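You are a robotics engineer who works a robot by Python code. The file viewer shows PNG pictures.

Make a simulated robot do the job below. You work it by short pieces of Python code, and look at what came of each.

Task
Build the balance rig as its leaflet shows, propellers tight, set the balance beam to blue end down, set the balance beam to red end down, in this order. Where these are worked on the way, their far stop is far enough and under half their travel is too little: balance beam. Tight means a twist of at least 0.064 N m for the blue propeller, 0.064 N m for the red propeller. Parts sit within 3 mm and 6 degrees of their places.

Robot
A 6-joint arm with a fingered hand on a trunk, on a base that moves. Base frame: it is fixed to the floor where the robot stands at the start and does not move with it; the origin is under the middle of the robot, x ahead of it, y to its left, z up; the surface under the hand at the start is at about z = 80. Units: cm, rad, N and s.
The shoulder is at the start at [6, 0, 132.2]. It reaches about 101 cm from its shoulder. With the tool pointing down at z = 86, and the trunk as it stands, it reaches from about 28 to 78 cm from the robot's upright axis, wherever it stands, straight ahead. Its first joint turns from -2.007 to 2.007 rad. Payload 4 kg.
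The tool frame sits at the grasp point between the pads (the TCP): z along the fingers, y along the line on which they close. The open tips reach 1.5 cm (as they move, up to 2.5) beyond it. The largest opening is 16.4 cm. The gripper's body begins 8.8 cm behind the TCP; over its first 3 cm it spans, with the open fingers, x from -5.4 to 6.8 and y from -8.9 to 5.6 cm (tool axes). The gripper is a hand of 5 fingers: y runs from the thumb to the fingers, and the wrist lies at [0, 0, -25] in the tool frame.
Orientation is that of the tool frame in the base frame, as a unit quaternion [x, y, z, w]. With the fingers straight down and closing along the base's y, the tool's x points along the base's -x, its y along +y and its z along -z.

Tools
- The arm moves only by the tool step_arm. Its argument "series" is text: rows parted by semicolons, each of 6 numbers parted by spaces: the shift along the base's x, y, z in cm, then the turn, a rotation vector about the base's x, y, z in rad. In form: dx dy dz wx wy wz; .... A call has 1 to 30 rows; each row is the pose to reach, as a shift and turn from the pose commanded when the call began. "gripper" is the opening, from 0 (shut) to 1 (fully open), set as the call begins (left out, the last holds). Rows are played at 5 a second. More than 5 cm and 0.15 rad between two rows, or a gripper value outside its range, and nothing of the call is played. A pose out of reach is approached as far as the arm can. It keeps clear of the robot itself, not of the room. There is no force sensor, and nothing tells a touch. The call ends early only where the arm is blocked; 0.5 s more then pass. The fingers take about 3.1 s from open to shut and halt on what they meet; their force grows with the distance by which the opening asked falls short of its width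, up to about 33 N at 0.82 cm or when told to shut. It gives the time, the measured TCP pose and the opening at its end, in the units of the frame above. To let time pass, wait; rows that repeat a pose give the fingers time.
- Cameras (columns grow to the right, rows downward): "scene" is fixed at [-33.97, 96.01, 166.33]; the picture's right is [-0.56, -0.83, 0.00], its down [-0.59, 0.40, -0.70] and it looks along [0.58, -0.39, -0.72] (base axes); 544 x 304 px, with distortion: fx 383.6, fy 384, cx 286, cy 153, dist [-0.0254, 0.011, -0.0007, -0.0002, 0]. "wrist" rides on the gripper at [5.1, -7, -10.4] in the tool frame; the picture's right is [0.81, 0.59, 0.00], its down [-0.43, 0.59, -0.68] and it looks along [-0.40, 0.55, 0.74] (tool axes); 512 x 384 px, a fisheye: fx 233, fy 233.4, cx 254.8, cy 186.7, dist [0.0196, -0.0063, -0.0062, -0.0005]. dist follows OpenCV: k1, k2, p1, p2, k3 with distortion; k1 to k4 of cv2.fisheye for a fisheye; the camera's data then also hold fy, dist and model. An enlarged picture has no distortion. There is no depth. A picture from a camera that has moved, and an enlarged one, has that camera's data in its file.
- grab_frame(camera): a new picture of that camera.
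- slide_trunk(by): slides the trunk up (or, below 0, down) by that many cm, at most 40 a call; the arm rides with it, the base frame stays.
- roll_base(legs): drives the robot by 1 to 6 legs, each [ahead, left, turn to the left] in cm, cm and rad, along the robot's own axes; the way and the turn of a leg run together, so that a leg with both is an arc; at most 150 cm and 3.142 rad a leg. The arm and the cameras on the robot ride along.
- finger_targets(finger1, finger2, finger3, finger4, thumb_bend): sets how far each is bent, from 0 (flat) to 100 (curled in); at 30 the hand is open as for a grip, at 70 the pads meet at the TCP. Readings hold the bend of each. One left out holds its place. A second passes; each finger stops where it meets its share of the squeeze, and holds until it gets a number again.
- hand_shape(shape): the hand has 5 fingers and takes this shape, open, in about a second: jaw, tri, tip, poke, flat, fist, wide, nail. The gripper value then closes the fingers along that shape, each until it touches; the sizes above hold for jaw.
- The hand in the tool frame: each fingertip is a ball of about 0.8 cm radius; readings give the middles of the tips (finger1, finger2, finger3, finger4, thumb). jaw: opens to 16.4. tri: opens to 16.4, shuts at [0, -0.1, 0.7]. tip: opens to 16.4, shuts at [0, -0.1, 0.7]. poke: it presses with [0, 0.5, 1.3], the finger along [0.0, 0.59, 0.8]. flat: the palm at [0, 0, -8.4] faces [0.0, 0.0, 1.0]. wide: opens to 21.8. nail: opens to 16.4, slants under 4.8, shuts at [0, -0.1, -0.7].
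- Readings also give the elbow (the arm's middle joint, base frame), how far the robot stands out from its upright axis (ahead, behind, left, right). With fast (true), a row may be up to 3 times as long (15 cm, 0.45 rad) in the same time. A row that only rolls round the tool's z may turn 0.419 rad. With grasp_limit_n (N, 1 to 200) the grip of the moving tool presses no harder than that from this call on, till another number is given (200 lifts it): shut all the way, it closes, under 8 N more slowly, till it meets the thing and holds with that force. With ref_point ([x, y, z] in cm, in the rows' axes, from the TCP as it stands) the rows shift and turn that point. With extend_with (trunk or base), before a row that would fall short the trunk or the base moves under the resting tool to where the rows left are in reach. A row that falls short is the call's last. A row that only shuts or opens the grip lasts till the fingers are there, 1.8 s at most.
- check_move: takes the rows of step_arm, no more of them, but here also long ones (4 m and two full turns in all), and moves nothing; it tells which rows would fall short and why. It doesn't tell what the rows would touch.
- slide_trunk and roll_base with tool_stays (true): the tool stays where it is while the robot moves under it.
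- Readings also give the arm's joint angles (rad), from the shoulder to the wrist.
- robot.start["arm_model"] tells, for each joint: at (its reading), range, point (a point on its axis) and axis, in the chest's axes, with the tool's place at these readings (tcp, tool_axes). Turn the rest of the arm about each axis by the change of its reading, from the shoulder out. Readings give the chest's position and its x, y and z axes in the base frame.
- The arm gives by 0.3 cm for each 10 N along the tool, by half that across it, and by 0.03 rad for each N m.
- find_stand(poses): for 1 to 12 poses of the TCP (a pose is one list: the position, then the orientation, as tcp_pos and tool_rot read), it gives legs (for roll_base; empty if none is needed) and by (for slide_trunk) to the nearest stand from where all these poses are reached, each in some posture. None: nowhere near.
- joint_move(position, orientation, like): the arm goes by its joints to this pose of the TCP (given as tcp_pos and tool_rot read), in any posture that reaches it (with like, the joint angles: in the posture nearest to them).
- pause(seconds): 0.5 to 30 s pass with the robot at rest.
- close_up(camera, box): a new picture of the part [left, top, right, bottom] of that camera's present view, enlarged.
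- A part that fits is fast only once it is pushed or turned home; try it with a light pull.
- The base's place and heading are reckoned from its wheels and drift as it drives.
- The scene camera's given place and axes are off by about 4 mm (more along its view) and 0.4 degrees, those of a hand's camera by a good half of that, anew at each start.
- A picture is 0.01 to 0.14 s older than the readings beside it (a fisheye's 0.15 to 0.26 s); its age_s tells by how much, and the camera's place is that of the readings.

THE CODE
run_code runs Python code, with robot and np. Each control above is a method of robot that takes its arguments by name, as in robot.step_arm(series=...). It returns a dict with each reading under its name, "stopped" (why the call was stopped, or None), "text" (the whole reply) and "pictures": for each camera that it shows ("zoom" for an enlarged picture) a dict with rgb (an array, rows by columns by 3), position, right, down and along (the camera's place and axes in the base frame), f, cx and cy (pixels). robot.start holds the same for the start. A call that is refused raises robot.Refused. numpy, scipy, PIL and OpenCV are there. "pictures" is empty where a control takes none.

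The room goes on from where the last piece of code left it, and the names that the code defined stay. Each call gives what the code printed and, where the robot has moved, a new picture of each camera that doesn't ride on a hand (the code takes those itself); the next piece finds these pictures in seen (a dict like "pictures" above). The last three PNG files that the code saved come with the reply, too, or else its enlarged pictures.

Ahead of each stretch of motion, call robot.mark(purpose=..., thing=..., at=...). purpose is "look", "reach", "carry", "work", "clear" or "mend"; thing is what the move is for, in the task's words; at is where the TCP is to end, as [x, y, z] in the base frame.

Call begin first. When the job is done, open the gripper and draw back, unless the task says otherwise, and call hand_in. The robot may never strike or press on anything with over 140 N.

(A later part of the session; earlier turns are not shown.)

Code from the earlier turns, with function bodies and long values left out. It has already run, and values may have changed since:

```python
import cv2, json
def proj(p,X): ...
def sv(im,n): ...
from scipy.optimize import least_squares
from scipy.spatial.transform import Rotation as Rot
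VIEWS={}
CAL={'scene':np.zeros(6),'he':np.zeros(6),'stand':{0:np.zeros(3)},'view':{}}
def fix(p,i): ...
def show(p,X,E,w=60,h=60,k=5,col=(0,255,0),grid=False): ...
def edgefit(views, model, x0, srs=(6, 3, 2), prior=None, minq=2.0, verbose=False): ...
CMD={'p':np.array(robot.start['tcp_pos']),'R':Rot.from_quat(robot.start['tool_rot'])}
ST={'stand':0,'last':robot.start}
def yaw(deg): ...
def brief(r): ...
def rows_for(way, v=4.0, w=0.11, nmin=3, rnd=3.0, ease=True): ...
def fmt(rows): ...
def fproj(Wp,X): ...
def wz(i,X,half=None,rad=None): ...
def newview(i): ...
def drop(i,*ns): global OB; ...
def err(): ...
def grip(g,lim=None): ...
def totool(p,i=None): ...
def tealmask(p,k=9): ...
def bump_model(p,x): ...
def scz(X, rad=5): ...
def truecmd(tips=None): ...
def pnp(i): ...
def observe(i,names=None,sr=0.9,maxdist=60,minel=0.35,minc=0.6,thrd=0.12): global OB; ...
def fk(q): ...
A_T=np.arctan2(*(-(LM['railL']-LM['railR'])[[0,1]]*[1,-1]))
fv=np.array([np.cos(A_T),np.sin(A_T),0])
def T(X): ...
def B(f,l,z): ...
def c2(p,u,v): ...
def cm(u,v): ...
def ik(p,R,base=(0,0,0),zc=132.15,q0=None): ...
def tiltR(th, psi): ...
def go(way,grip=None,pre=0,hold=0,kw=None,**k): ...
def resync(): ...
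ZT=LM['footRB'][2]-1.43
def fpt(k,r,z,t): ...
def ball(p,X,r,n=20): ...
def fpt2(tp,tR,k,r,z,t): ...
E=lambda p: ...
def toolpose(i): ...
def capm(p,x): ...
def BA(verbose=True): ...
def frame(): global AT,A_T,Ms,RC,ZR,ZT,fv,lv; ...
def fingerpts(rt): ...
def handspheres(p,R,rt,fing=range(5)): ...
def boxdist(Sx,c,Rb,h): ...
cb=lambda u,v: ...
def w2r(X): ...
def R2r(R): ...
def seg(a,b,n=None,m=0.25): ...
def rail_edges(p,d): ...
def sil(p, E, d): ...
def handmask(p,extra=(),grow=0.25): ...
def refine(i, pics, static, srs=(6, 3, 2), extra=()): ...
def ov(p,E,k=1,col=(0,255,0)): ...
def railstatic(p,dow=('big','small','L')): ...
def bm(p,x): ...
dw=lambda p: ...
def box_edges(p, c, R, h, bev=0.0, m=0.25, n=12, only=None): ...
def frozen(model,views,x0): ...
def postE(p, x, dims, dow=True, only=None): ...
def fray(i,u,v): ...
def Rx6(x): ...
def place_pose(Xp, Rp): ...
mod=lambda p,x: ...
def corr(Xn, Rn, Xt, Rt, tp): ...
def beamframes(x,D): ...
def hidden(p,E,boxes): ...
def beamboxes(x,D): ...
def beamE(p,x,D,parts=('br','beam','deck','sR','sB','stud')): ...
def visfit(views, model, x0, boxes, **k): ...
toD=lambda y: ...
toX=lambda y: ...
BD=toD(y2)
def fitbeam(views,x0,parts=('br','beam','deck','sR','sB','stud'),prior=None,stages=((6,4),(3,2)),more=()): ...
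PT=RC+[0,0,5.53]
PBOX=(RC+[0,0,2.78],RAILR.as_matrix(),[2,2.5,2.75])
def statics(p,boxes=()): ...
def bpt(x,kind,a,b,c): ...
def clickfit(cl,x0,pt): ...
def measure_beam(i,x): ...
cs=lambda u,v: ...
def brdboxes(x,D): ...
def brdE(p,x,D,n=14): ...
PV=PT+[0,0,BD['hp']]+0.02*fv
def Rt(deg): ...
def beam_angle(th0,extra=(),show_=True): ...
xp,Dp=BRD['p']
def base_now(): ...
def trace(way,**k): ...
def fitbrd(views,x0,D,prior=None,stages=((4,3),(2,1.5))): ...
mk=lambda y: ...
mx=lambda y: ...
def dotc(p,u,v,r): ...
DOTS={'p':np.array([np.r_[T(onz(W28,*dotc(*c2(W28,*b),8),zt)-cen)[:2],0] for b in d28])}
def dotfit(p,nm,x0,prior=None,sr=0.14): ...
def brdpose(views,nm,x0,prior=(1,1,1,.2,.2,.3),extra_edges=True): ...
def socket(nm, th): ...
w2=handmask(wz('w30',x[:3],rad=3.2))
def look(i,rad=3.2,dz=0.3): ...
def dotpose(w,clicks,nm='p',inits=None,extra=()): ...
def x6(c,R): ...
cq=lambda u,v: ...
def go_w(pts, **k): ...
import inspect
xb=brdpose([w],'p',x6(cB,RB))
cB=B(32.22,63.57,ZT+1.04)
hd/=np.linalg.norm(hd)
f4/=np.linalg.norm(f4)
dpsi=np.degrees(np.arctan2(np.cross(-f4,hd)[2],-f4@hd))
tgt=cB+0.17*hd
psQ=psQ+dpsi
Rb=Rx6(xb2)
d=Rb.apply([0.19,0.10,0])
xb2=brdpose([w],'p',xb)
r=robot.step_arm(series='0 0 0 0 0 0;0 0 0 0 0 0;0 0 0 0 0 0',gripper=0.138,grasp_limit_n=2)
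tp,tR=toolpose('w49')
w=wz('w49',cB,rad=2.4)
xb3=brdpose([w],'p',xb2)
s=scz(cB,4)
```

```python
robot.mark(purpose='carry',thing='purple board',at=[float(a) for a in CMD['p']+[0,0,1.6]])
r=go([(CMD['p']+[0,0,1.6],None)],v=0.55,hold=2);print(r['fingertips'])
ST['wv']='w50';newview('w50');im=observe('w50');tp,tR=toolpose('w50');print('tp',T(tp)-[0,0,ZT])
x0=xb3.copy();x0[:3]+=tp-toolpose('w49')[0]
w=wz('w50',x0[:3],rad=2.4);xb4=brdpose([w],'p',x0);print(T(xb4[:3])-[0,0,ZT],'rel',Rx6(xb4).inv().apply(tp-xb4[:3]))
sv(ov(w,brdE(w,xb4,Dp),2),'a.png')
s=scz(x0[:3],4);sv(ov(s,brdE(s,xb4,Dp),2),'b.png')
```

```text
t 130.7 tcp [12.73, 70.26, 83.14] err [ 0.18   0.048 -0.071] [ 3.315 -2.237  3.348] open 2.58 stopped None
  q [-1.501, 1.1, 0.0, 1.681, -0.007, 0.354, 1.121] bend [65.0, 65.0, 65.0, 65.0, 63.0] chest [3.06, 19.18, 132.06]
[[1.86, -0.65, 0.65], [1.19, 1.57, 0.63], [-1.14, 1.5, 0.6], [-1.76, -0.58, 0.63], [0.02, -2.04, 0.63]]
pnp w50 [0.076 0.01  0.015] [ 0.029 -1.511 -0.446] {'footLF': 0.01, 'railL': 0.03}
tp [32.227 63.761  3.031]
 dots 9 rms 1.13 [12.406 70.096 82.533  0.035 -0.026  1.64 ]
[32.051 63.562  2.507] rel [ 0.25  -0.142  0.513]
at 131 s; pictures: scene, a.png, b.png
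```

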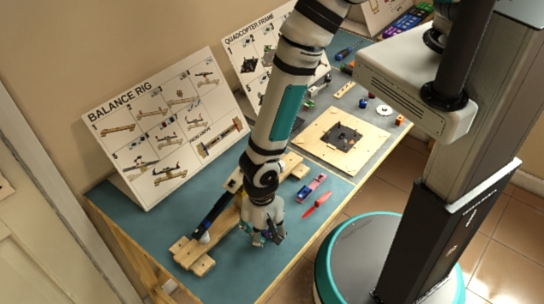

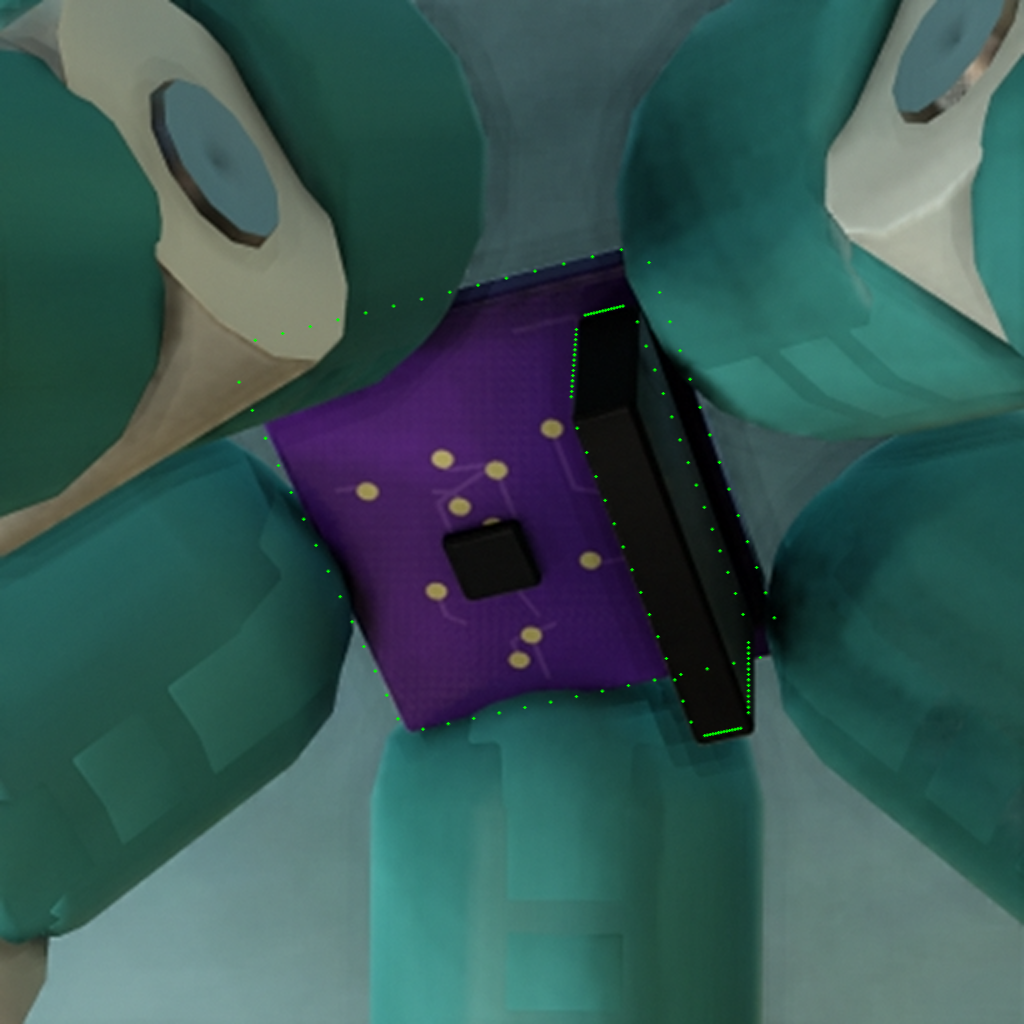

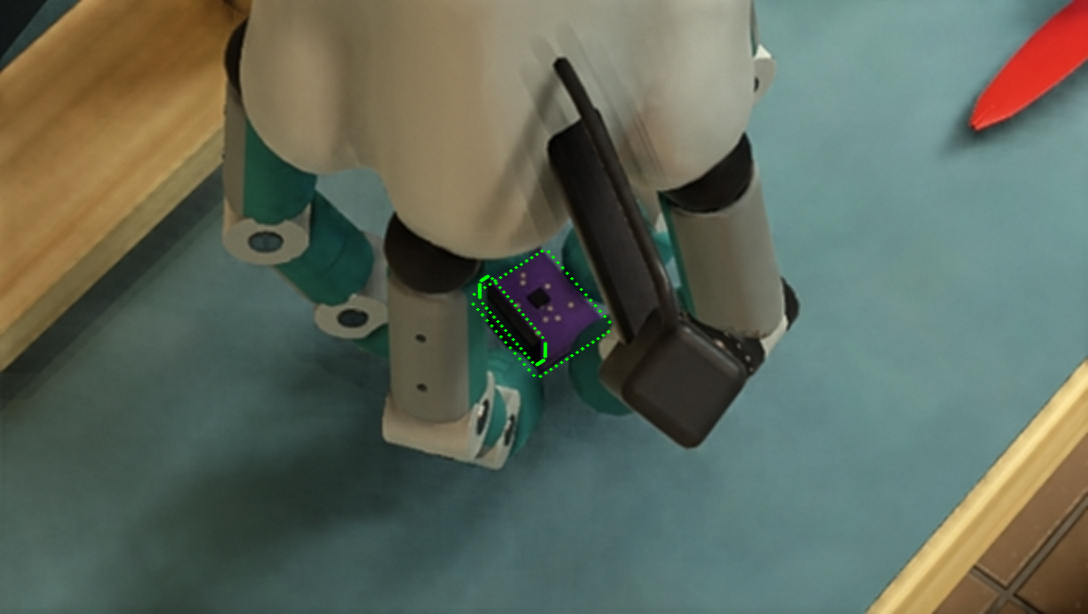

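```python
INP=tR.inv().apply(xb4[:3]-tp);INR=tR.inv()*Rx6(xb4);print(INP,INR.as_matrix())
print(BD)
```

```text
[-0.181 -0.196  0.524] [[ 0.95   0.313 -0.023]
 [ 0.312 -0.95  -0.033]
 [-0.032  0.024 -0.999]]
{'hp': np.float64(4.177966320634642), 'bw': np.float64(0.8478079277905434), 'bh': np.float64(0.8786519484305515), 'bl': np.float64(18.427014596753253), 'dw': np.float64(1.978745027448893), 'dl': np.float64(4.675589096401749), 'd0': np.float64(1.6150574512834106), 'd1': np.float64(2.094780803490738), 'brh': np.float64(1.9406269340141966), 'sl': np.float64(16.71840446497981), 'sRl': np.float64(-2.1821020655579897), 'sRh': np.float64(1.4327831209838748), 'sBl': np.float64(2.881749790318235), 'sBh': np.float64(0.8877454772897149), 'sw': np.float64(0.5224137990474351), 'sz': np.float64(0.9018621171646395)}
at 131 s; pictures: none, as the robot has not moved
```

```python
thB=19.5
S0,RS=socket('p',thB);nS=RS.apply([0,0,1])
ph,Rh=place_pose(S0+nS*(0.9+0.8+1.02),RS)
ST['off']=tp-CMD['p'];print(ST['off'],T(ph),Rh.apply([0,0,1]))
sl=lambda t,Ra,Rb:Rot.from_rotvec((Rb*Ra.inv()).as_rotvec()*t)*Ra
R0=CMD['R'];off=ST['off']
way=[(B(32.0,64.0,90)-off,sl(.25,R0,Rh)),(B(33,64.5,98.5)-off,sl(.65,R0,Rh)),(ph+nS*2.5-off,Rh),(ph-off,Rh)]
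rows,_,_=rows_for(way,v=2.0,w=0.09,rnd=2.0);print(len(rows))
x0=np.array([*(PT+0.02*fv),0,0,A_T,np.radians(thB)]);bx=list(beamboxes(x0,BD).values())+[PBOX]
for rw in rows[::2]:
    p=CMD['p']+rw[:3]+off;R=Rot.from_rotvec(rw[3:])*R0;Sx=handspheres(p,R,1.95);Sx=np.vstack([Sx,np.r_[p+R.apply([5.1,-7,-10.4]),3],np.r_[p+R.apply([0,0,1]),1.2]])
    print(T(p).round(1),round(min(boxdist(Sx,*b) for b in bx),2))
trace(way,v=2.0,w=0.09,rnd=2.0)
```

```text
[-0.033  0.125 -0.153] [43.099 63.984 96.641] [ 0.059 -0.307 -0.95 ]
21
[32.2 63.8 83.3] 2.76
[32.2 63.8 85. ] 3.12
[32.1 63.9 88.2] 3.31
[32.2 64.1 91.4] 3.38
[32.5 64.2 94.1] 4.12
[32.8 64.4 96.8] 5.26
[34.5 64.5 98.6] 5.1
[38.2 64.7 98.8] 3.27
[41.8 64.8 98.9] 2.53
[43.1 64.3 97.5] 1.09
[43.1 64.  96.6] 0.13
1 [32.2 63.6 83.4] [-1.502  1.101  1.672 -0.003  0.373  1.132] 0.0
2 [32.2 63.7 84.1] [-1.506  1.086  1.677 -0.02   0.386  1.181] 0.0
3 [32.2 63.7 85.1] [-1.511  1.063  1.685 -0.043  0.411  1.26 ] 0.0
4 [32.1 63.7 86.6] [-1.519  1.031  1.694 -0.07   0.447  1.363] 0.0
5 [32.1 63.8 88.4] [-1.527  0.995  1.702 -0.093  0.494  1.476] 0.0
6 [32.1 63.9 90.1] [-1.533  0.964  1.703 -0.109  0.543  1.581] 0.0
7 [32.2 64.  91.5] [-1.537  0.939  1.698 -0.12   0.593  1.678] 0.0
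8 [32.3 64.  92.9] [-1.539  0.92   1.688 -0.127  0.643  1.769] 0.0
9 [32.5 64.1 94.3] [-1.54   0.901  1.676 -0.13   0.695  1.856] 0.0
10 [32.6 64.2 95.6] [-1.54   0.885  1.662 -0.131  0.747  1.94 ] 0.0
11 [32.8 64.3 97. ] [-1.539  0.869  1.646 -0.129  0.8    2.021] 0.0
12 [33.2 64.4 98.2] [-1.533  0.862  1.623 -0.127  0.851  2.097] 0.0
13 [34.5 64.4 98.7] [-1.513  0.873  1.585 -0.127  0.899  2.161] 0.0
14 [36.3 64.5 98.8] [-1.484  0.899  1.533 -0.129  0.944  2.217] 0.0
15 [38.2 64.5 98.9] [-1.455  0.927  1.476 -0.13   0.991  2.273] 0.0
16 [40.  64.6 99. ] [-1.426  0.958  1.416 -0.13   1.04   2.328] 0.0
17 [41.8 64.6 99. ] [-1.398  0.991  1.354 -0.13   1.087  2.381] 0.0
18 [42.8 64.4 98.5] [-1.382  1.016  1.323 -0.13   1.101  2.41 ] 0.0
19 [43.1 64.2 97.7] [-1.375  1.032  1.316 -0.132  1.095  2.42 ] 0.0
20 [43.1 63.9 97. ] [-1.374  1.04   1.321 -0.133  1.082  2.421] 0.0
21 [43.1 63.9 96.8] [-1.373  1.043  1.322 -0.134  1.078  2.421] 0.0
every row is in reach
fingertips at the last pose, as now bent (base frame): [[24.1, 74.8, 95.8], [24.8, 72.9, 96.5], [22.9, 71.6, 96.8], [21.1, 72.8, 96.3], [21.8, 75.0, 95.6]]
at 131 s; pictures: scene
```

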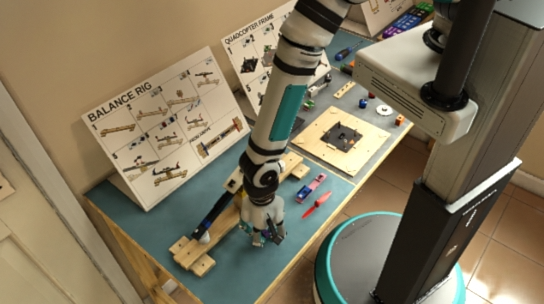

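```python
robot.mark(purpose='carry',thing='purple board',at=[float(a) for a in ph-off])
r=go(way,v=2.0,w=0.09,rnd=2.0,hold=2);print(r['fingertips'])
ST['wv']='w51';newview('w51');im=observe('w51');tp,tR=toolpose('w51');print('tp',T(tp),T(ph))
x0=x6(tp+tR.apply(INP),tR*INR)
w=wz('w51',x0[:3],rad=2.4);xb5=brdpose([w],'p',x0);print('inhand',tR.inv().apply(xb5[:3]-tp),INP,((tR*INR).inv()*Rx6(xb5)).as_rotvec())
sv(ov(w,brdE(w,xb5,Dp),2),'a.png')
xbm=np.array([*(PT+0.02*fv),0,0,A_T,np.radians(thB)])
s=scz(x0[:3],4);sv(ov(s,brdE(s,xb5,Dp)+beamE(s,xbm,BD,('deck','sR','sB')),2),'b.png')
w2=wz('w51',S0,rad=6);sv(ov(w2,beamE(w2,xbm,BD,('beam','deck','sR','sB')),2),'c.png')
```

```text
t 135.4 tcp [22.83, 73.53, 96.88] err [-0.069 -0.025  0.085] [ -0.224 -11.779   2.945] open 2.57 stopped None
  q [-1.379, 1.026, 0.0, 1.344, -0.147, 1.068, 2.433] bend [65.0, 65.0, 65.0, 65.0, 63.0] chest [3.1, 19.2, 132.06]
[[1.86, -0.65, 0.65], [1.12, 1.47, 0.6], [-1.14, 1.5, 0.6], [-1.76, -0.58, 0.63], [0.02, -2.04, 0.63]]
Traceback (most recent call last):
  File "code106", line 3, in <module>
    ST['wv']='w51';newview('w51');im=observe('w51');tp,tR=toolpose('w51');print('tp',T(tp),T(ph))
                                     ~~~~~~~^^^^^^^
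  File "code21", line 30, in observe
    e=pnp(i);bad=[n for n in e if e[n]>0.13]
  File "code21", line 8, in pnp
    s=least_squares(f,CAL['view'].get(i,np.zeros(6)),x_scale='jac');f(s.x);pos,R=pose(i)
  File "code21", line 6, in f
    e=np.array([np.cross(LM[o[1]]-pos,R@o[2])/o[3] for o in obs]);nn=np.linalg.norm(e,axis=1,keepdims=True)
                                                                     ~~~~~~~~~~~~~~^^^^^^^^^^^^^^^^^^^^^^^^
numpy.exceptions.AxisError: axis 1 is out of bounds for array of dimension 1
at 135 s; pictures: scene, 691_zoom.png, 692_zoom.png, 693_zoom.png
```

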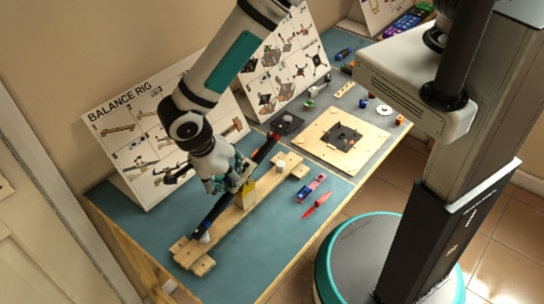

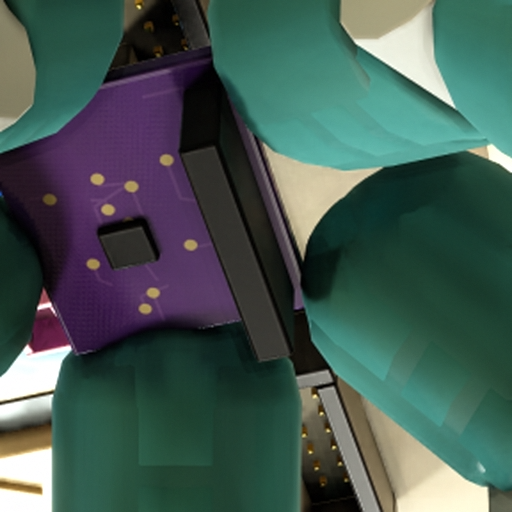

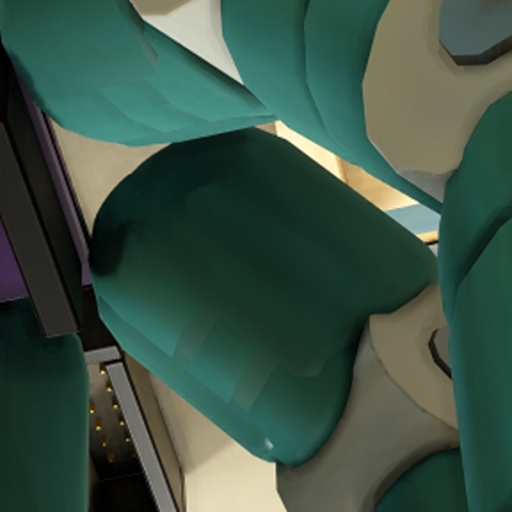

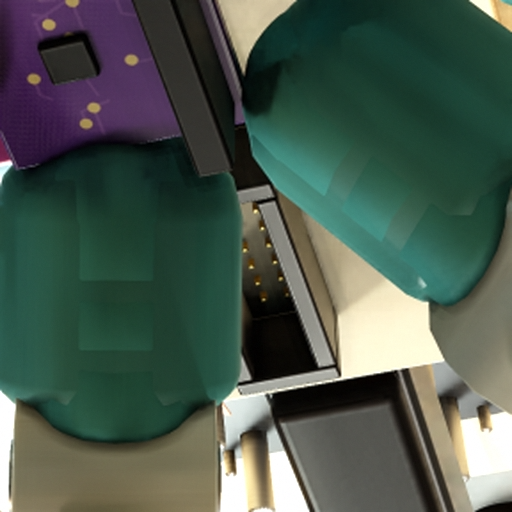

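```python
tp,tR=toolpose('w51');print('tp',T(tp),T(ph))
x0=x6(tp+tR.apply(INP),tR*INR)
w=wz('w51',x0[:3],rad=2.4);xb5=brdpose([w],'p',x0);print('inhand',tR.inv().apply(xb5[:3]-tp),INP,((tR*INR).inv()*Rx6(xb5)).as_rotvec())
sv(cv2.resize(VIEWS['w51']['rgb'],None,fx=2,fy=2,interpolation=cv2.INTER_CUBIC),'a.png')
xbm=np.array([*(PT+0.02*fv),0,0,A_T,np.radians(thB)])
s=scz(x0[:3],4);sv(ov(s,brdE(s,xb5,Dp)+beamE(s,xbm,BD,('deck','sR','sB')),2),'b.png')
w2=wz('w51',S0+nS,rad=4.5);sv(ov(w2,brdE(w2,xb5,Dp)+beamE(w2,xbm,BD,('beam','deck','sR','sB')),2),'c.png')
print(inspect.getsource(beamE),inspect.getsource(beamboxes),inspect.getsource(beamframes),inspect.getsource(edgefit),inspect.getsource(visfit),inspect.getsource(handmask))
```

```text
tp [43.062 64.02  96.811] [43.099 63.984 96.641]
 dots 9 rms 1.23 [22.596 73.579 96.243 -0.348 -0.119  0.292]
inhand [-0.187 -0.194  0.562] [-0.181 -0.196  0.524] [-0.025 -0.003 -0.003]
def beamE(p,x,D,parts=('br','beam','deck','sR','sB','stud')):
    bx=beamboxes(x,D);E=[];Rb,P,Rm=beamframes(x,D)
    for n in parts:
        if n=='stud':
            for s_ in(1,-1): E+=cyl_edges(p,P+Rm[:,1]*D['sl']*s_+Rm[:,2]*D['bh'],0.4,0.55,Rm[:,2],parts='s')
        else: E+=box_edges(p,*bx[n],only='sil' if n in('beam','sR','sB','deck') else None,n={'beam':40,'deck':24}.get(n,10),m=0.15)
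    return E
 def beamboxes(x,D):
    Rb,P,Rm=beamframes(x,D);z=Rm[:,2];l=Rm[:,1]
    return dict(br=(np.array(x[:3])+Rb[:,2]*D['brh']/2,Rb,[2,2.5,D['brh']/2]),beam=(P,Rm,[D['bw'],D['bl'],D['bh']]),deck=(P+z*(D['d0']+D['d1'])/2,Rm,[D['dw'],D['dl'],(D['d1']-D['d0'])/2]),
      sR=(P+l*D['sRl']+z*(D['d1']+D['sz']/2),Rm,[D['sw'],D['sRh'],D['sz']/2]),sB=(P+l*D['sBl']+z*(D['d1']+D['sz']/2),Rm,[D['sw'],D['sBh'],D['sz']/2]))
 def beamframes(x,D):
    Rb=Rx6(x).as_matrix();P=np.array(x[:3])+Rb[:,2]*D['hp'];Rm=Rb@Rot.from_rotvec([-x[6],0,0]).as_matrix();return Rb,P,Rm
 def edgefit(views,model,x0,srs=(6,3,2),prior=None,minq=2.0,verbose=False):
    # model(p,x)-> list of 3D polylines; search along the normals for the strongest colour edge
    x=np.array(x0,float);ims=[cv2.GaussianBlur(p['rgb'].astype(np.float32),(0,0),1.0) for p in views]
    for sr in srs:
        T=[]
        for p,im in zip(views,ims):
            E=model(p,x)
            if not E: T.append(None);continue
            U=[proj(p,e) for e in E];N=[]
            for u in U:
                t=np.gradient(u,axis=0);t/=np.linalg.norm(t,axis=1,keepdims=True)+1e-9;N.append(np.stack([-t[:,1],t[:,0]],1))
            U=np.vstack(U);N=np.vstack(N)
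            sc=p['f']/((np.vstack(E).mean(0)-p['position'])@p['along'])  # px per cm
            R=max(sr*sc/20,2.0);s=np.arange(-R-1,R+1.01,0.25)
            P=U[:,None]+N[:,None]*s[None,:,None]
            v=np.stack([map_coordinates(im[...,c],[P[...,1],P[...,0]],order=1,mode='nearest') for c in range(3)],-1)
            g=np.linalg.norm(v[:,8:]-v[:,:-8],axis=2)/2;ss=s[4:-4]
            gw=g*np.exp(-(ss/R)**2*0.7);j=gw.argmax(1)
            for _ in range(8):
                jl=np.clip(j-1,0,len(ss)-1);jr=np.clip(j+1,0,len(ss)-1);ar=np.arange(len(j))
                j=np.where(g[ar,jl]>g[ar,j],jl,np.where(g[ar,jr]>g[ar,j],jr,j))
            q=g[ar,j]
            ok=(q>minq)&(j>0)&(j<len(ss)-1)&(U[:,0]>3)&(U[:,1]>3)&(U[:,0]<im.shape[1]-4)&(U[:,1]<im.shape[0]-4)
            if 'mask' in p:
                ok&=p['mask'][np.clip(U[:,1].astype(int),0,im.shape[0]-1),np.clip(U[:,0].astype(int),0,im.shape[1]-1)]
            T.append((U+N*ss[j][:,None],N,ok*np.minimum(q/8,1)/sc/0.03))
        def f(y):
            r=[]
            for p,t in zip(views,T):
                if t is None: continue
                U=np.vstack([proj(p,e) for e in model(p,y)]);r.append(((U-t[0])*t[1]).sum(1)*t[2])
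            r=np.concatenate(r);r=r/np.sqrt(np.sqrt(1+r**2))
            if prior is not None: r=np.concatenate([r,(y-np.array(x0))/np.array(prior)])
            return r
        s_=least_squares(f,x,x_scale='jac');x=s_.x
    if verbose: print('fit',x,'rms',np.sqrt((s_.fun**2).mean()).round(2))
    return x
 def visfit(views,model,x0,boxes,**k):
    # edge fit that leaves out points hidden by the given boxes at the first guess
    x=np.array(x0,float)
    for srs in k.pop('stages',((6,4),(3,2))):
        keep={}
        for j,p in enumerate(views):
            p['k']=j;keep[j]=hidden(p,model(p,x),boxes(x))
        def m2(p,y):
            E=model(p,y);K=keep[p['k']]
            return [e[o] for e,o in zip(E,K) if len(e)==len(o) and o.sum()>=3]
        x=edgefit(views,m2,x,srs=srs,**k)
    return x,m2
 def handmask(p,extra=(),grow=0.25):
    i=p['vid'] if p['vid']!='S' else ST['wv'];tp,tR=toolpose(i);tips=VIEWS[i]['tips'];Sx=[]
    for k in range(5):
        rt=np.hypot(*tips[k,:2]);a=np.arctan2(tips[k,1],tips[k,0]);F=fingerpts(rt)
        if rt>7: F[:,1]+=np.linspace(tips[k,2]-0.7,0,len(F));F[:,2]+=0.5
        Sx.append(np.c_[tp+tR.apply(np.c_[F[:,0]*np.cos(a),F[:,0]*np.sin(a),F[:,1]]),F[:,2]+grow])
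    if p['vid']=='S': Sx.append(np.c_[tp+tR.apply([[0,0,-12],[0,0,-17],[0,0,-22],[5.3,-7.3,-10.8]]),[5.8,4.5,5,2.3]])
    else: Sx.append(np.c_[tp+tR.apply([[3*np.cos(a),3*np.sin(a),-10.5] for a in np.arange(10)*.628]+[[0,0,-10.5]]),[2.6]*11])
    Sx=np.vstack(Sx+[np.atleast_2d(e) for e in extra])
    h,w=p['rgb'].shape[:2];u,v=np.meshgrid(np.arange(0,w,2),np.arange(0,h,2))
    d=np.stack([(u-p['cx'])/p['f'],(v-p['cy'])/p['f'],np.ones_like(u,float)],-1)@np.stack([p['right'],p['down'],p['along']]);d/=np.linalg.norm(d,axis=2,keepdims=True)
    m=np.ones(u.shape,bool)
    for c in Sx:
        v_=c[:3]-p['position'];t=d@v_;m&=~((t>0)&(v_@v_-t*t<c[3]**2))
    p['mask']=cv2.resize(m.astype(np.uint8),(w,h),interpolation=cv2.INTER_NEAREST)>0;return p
at 135 s; pictures: a.png, b.png, c.png
```

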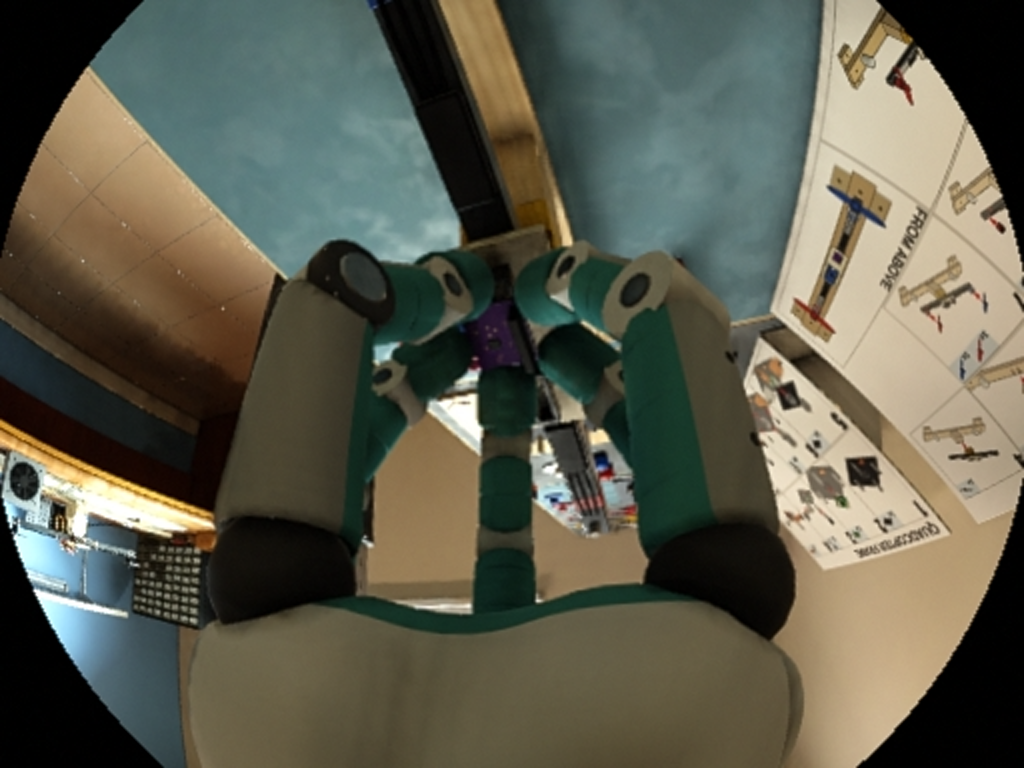

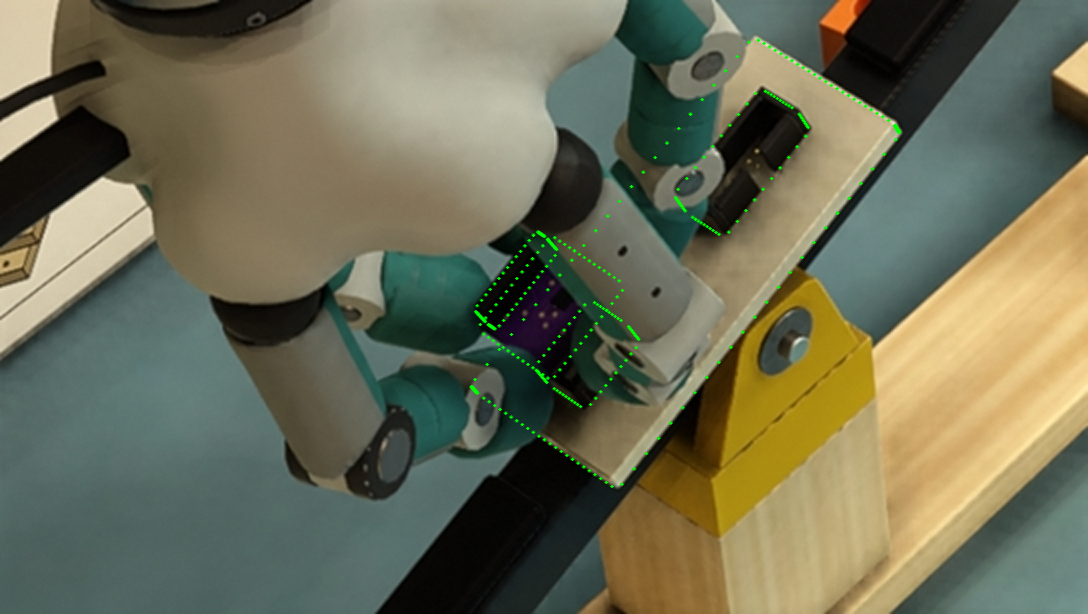

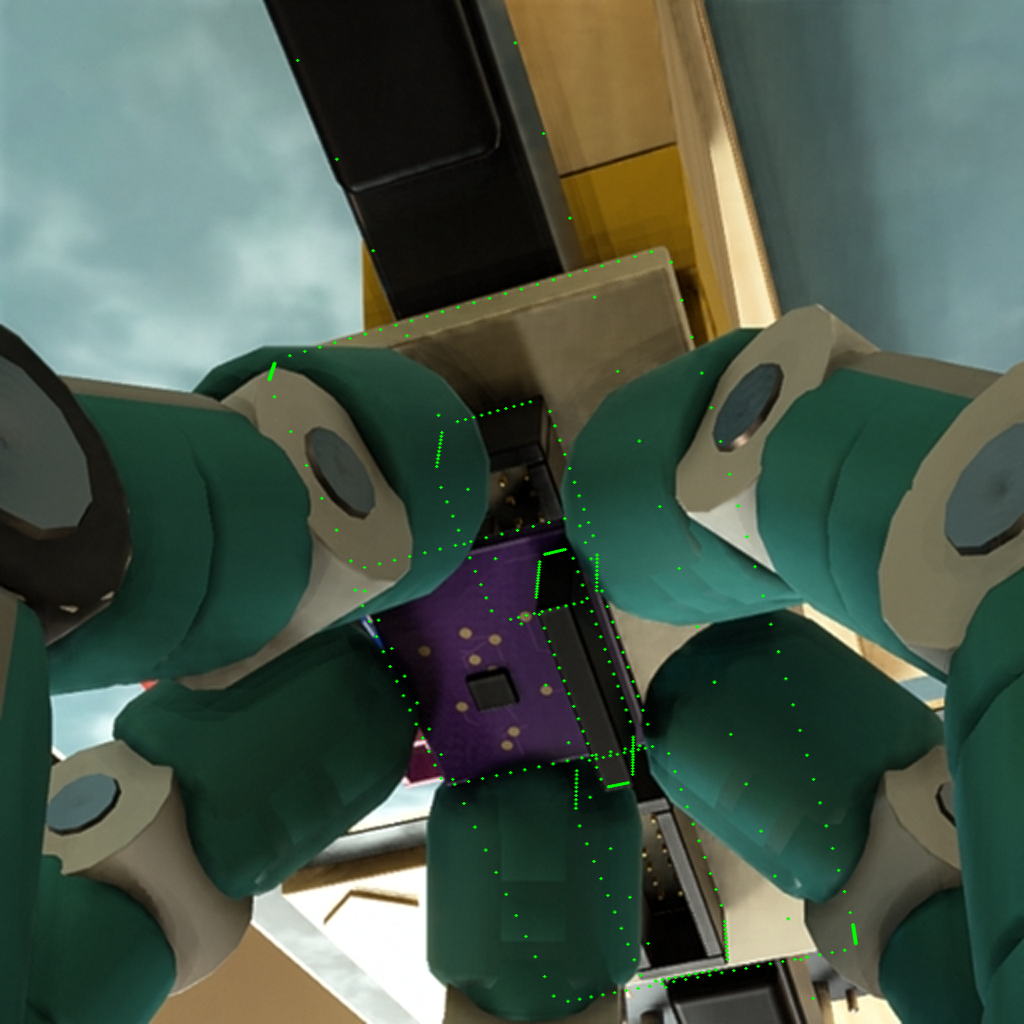

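```python
thB=beam_angle(19.5,show_=False)
xbm=np.array([*(PT+0.02*fv),0,0,A_T,np.radians(thB)])
S0,RS=socket('p',thB);nS=RS.apply([0,0,1])
def stat_beam(p,parts=('beam','deck','sR','sB','stud')):
    E=beamE(p,xbm,BD,parts);bx=list(beamboxes(xbm,BD).values())+[PBOX];K=hidden(p,E,bx)
    return [e[o] for e,o in zip(E,K) if o.sum()>=3]
def relS(x,S0,RS):
    d=RS.inv().apply(x[:3]-S0);a=np.degrees((RS.inv()*Rx6(x)).as_rotvec());tip=RS.inv().apply(x[:3]+Rx6(x).apply([0,0,-1.02])-S0)
    print('top',d,'plug tip',tip-[0,0,.9],'rot',a);return d,a
pics=[wz('w51',S0+RS.apply([0,1.5,0]),rad=3),wz('w51',S0+RS.apply([0.8,-6.2,0.4]),rad=3.5),wz('w51',PV+RS.apply([0,-14,1]),rad=4),wz('w51',PV+RS.apply([0,9,0]),rad=3)]
pics=[p for p in pics if p is not None and p['rgb'].shape[0]==512]
ex=[np.r_[xb5[:3],1.5]]
im=refine('w51',pics,stat_beam,extra=ex);sv(im[:,:2000],'a.png')
w=fix(w,'w51');tp,tR=toolpose('w51');xb5=brdpose([w],'p',x6(tp+tR.apply(INP),tR*INR));relS(xb5,S0,RS)
s=scz(xb5[:3],2.5);sv(show(s,xb5[:3],[xb5[:3]+Rx6(xb5).apply(DOTS['p'])]+brdE(s,xb5,Dp)+stat_beam(s),w=100,h=100,k=4),'b.png')
```

```text
beam angle 19.53881576412514
fit [ 0.043  0.    -0.119 -0.007  0.001 -0.001] rms 0.39
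 dots 9 rms 1.23 [22.612 73.526 96.202 -0.354 -0.118  0.292]
top [-0.037 -0.069  2.796] plug tip [-0.026 -0.102  0.876] rot [-1.844 -0.595 -0.118]
at 135 s; pictures: a.png, b.png
```

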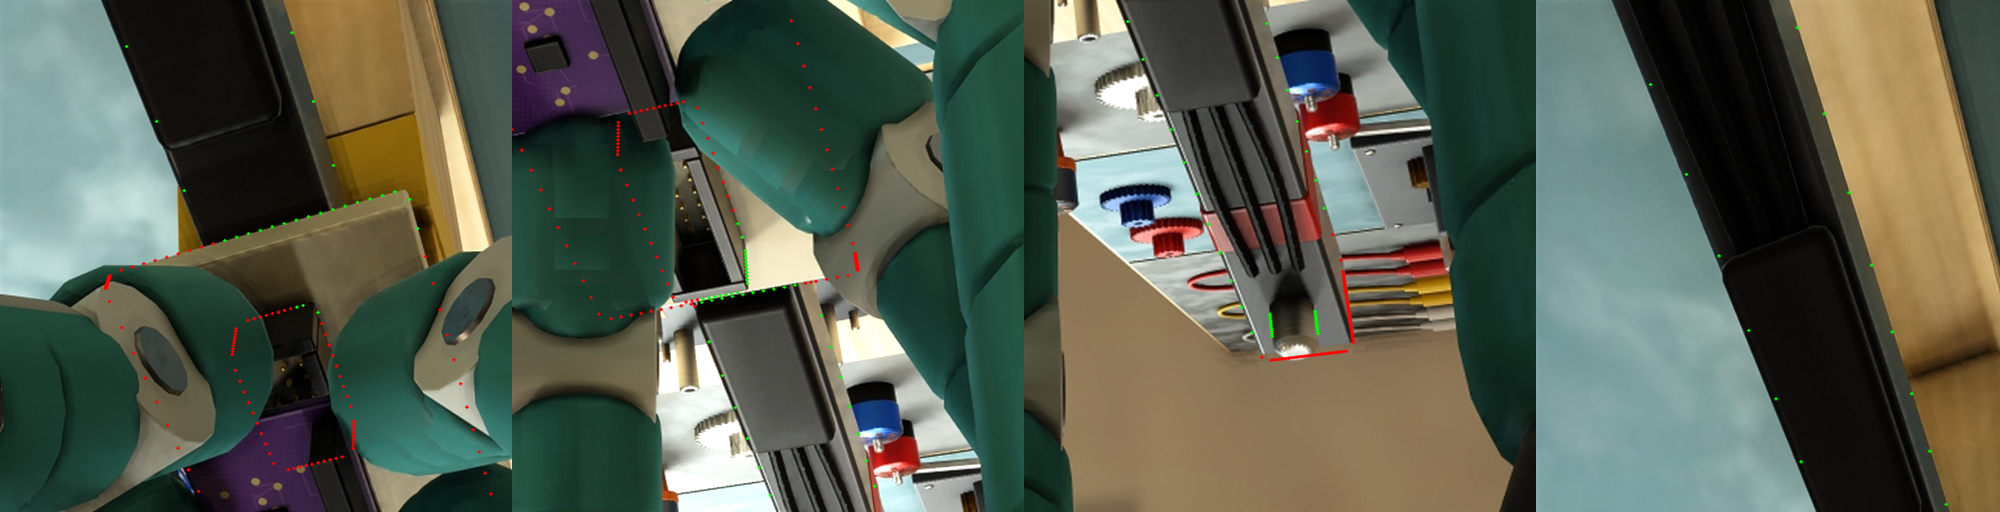

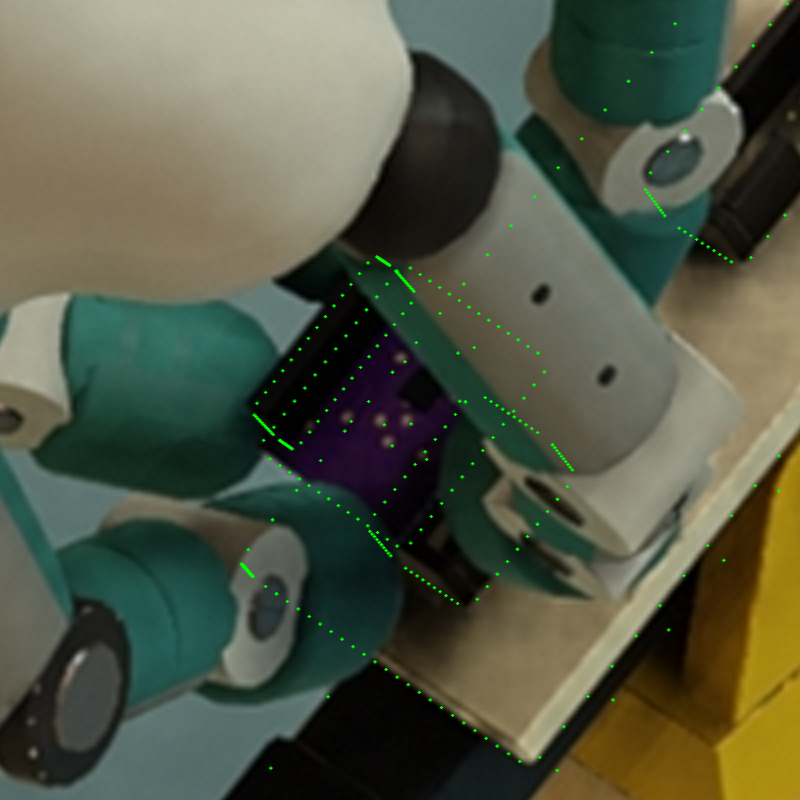

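```python
def brd2(w,s,nm,x0,sidx=None):
    Ow,okw=dotfit(w,nm,x0);U=proj(s,x0[:3]+Rx6(x0).apply(DOTS[nm]));scs=s['f']/((x0[:3]-s['position'])@s['along']);scw=w['f']/((x0[:3]-w['position'])@w['along'])
    im=s['rgb'].astype(np.float32);g=im[...,1]+im[...,0]-0.8*im[...,2];g=cv2.GaussianBlur(g,(0,0),0.03*scs)-cv2.GaussianBlur(g,(0,0),0.12*scs)
    Os=np.array([dotc(s,u,v,0.11*scs) for u,v in U]);oks=np.array([g[int(v+.5),int(u+.5)]>8 for u,v in Os])&(np.linalg.norm(Os-U,axis=1)<0.15*scs)
    if sidx is not None: oks&=np.isin(np.arange(len(U)),sidx)
    def f(x):
        P=x[:3]+Rx6(x).apply(DOTS[nm]);r=np.r_[((proj(w,P)-Ow)[okw]/scw/0.005).ravel(),((proj(s,P)-Os)[oks]/scs/0.03).ravel()];return r/np.sqrt(np.sqrt(1+r**2))
    s_=least_squares(f,x0,x_scale='jac');print(' stereo',okw.sum(),np.where(oks)[0],'rms',np.sqrt((s_.fun**2).mean()).round(2));return s_.x
xs=brd2(w,s,'p',xb5);relS(xs,S0,RS)
Rn=Rx6(xs);Rn=Rot.from_rotvec((Rn*RS.inv()).as_rotvec()*0.7)*RS
pc,Rc=corr(xs[:3],Rn,S0+nS*(0.9+0.25+1.02),RS,tp);print(RS.inv().apply(pc-CMD['p']))
r=go([(pc,Rc)],hold=2);print(r['fingertips'])
def meas_p(i):
    global tp,tR,w,s,xs
    ST['wv']=i;prev=[k for k in VIEWS if k.startswith('w')][-1];newview(i);CAL['view'][i]=CAL['view'].get(prev,np.zeros(6)).copy()
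    pics=[wz(i,S0+RS.apply([0,1.5,0]),rad=3),wz(i,S0+RS.apply([0.8,-6.2,0.4]),rad=3.5),wz(i,PV+RS.apply([0,-14,1]),rad=4),wz(i,PV+RS.apply([0,9,0]),rad=3)]
    pics=[p for p in pics if p is not None and p['rgb'].shape[0]==512];tp,tR=toolpose(i)
    im=refine(i,pics,stat_beam,extra=[np.r_[tp+tR.apply(INP),1.5]]);sv(im[:,:1536],'a.png')
    tp,tR=toolpose(i);x0=x6(tp+tR.apply(INP),tR*INR);w=wz(i,x0[:3],rad=2.4);x=brdpose([w],'p',x0);relS(x,S0,RS)
    s=scz(x[:3],2.5);xs=brd2(w,s,'p',x);relS(xs,S0,RS);print('inhand',tR.inv().apply(x[:3]-tp),INP,np.degrees(((tR*INR).inv()*Rx6(x)).as_rotvec()))
    sv(show(s,xs[:3],[xs[:3]+Rx6(xs).apply(DOTS['p'])]+stat_beam(s),w=130,h=110,k=4),'b.png');sv(ov(w,brdE(w,x,Dp)+stat_beam(w),2),'c.png')
meas_p('w52')
```

```text
stereo 9 [0 1 2 3 4 5 8] rms 0.96
top [-0.025 -0.043  2.833] plug tip [-0.012 -0.071  0.913] rot [-1.592 -0.75  -0.081]
[ 0.03   0.033 -0.668]
t 136.5 tcp [23.01, 73.39, 96.14] err [ 0.027  0.011 -0.014] [-5.35  -6.844 -2.69 ] open 2.57 stopped None
  q [-1.365, 1.031, 0.0, 1.353, -0.124, 1.045, 2.414] bend [65.0, 65.0, 65.0, 65.0, 63.0] chest [3.09, 19.25, 132.12]
[[1.86, -0.65, 0.65], [1.12, 1.47, 0.6], [-1.14, 1.5, 0.6], [-1.76, -0.58, 0.63], [0.02, -2.04, 0.63]]
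fit [-0.006  0.062 -0.092 -0.004 -0.001 -0.003] rms 0.34
 dots 9 rms 1.23 [22.83  73.351 95.568 -0.347 -0.093  0.285]
top [ 0.121 -0.074  2.121] plug tip [ 0.11  -0.092  0.201] rot [-1.022  0.624 -0.309]
 stereo 9 [0 1 2 3 4 5 6 8] rms 0.97
top [ 0.132 -0.052  2.154] plug tip [ 0.124 -0.066  0.234] rot [-0.822  0.491 -0.286]
inhand [-0.177 -0.207  0.542] [-0.181 -0.196  0.524] [-1.308 -0.185 -0.171]
at 137 s; pictures: scene, a.png, b.png, c.png
```

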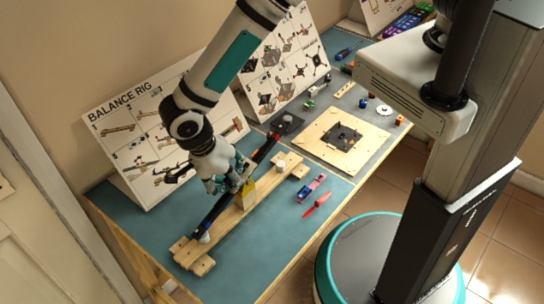

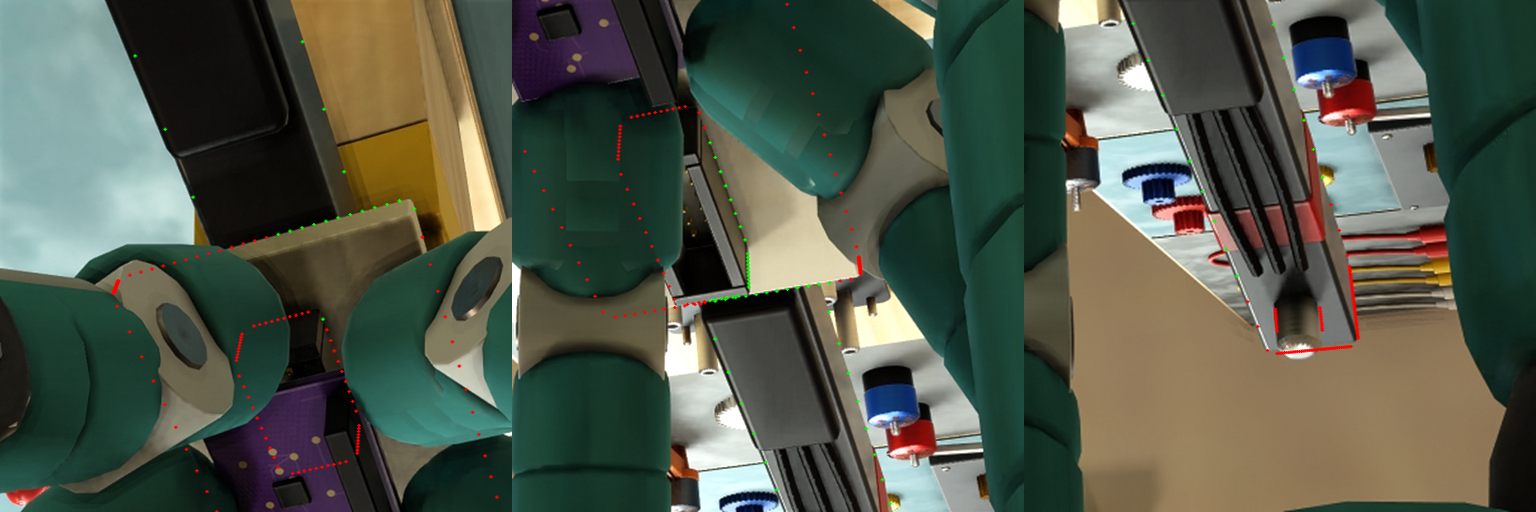

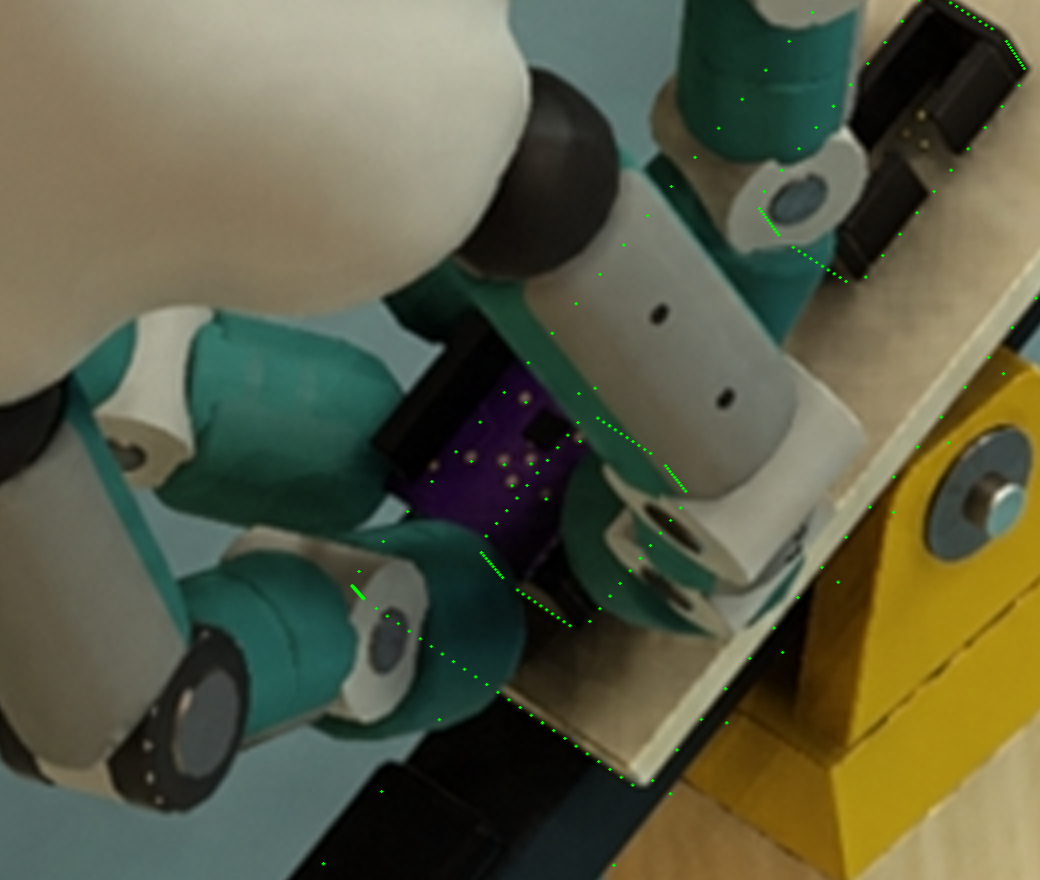

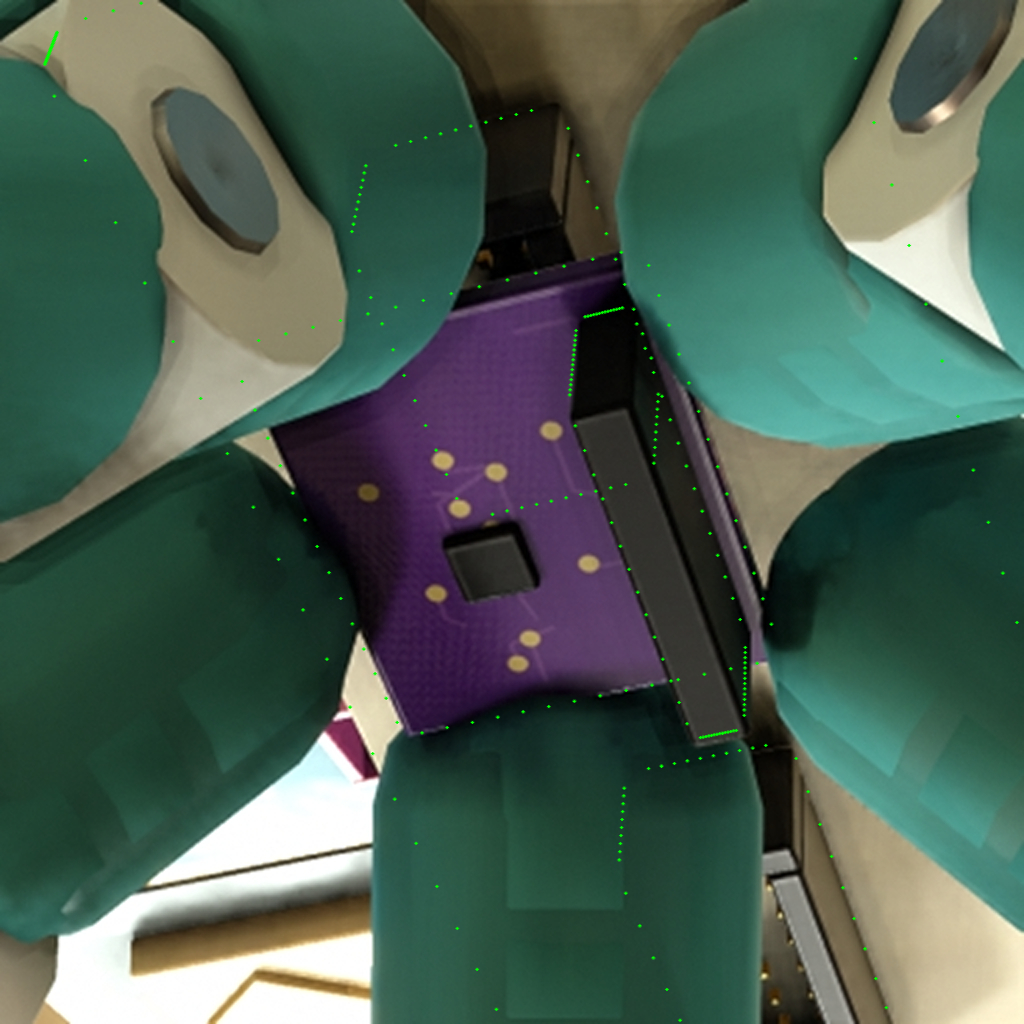

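```python
r=go([(CMD['p']+RS.apply([-0.13,0.07,-0.12]),None)],hold=2)
meas_p('w53')
```

```text
t 137.6 tcp [22.92, 73.33, 96.15] err [ 0.069 -0.036  0.132] [-5.35  -6.844 -2.69 ] open 2.57 stopped None
  q [-1.368, 1.033, 0.0, 1.351, -0.124, 1.044, 2.416] bend [65.0, 65.0, 65.0, 65.0, 63.0] chest [3.08, 19.25, 132.12]
fit [ 0.043 -0.013 -0.039 -0.003  0.    -0.   ] rms 0.33
 dots 9 rms 1.23 [22.677 73.354 95.409 -0.353 -0.076  0.291]
top [-0.025  0.024  1.987] plug tip [-0.053  0.004  0.068] rot [-1.119  1.597  0.206]
 stereo 9 [0 1 2 3 4 5 6 8] rms 1.04
top [-0.008  0.058  2.036] plug tip [-0.033  0.043  0.117] rot [-0.81   1.421  0.243]
inhand [-0.167 -0.2    0.546] [-0.181 -0.196  0.524] [-1.239  0.806  0.335]
at 138 s; pictures: scene, a.png, b.png, c.png
```

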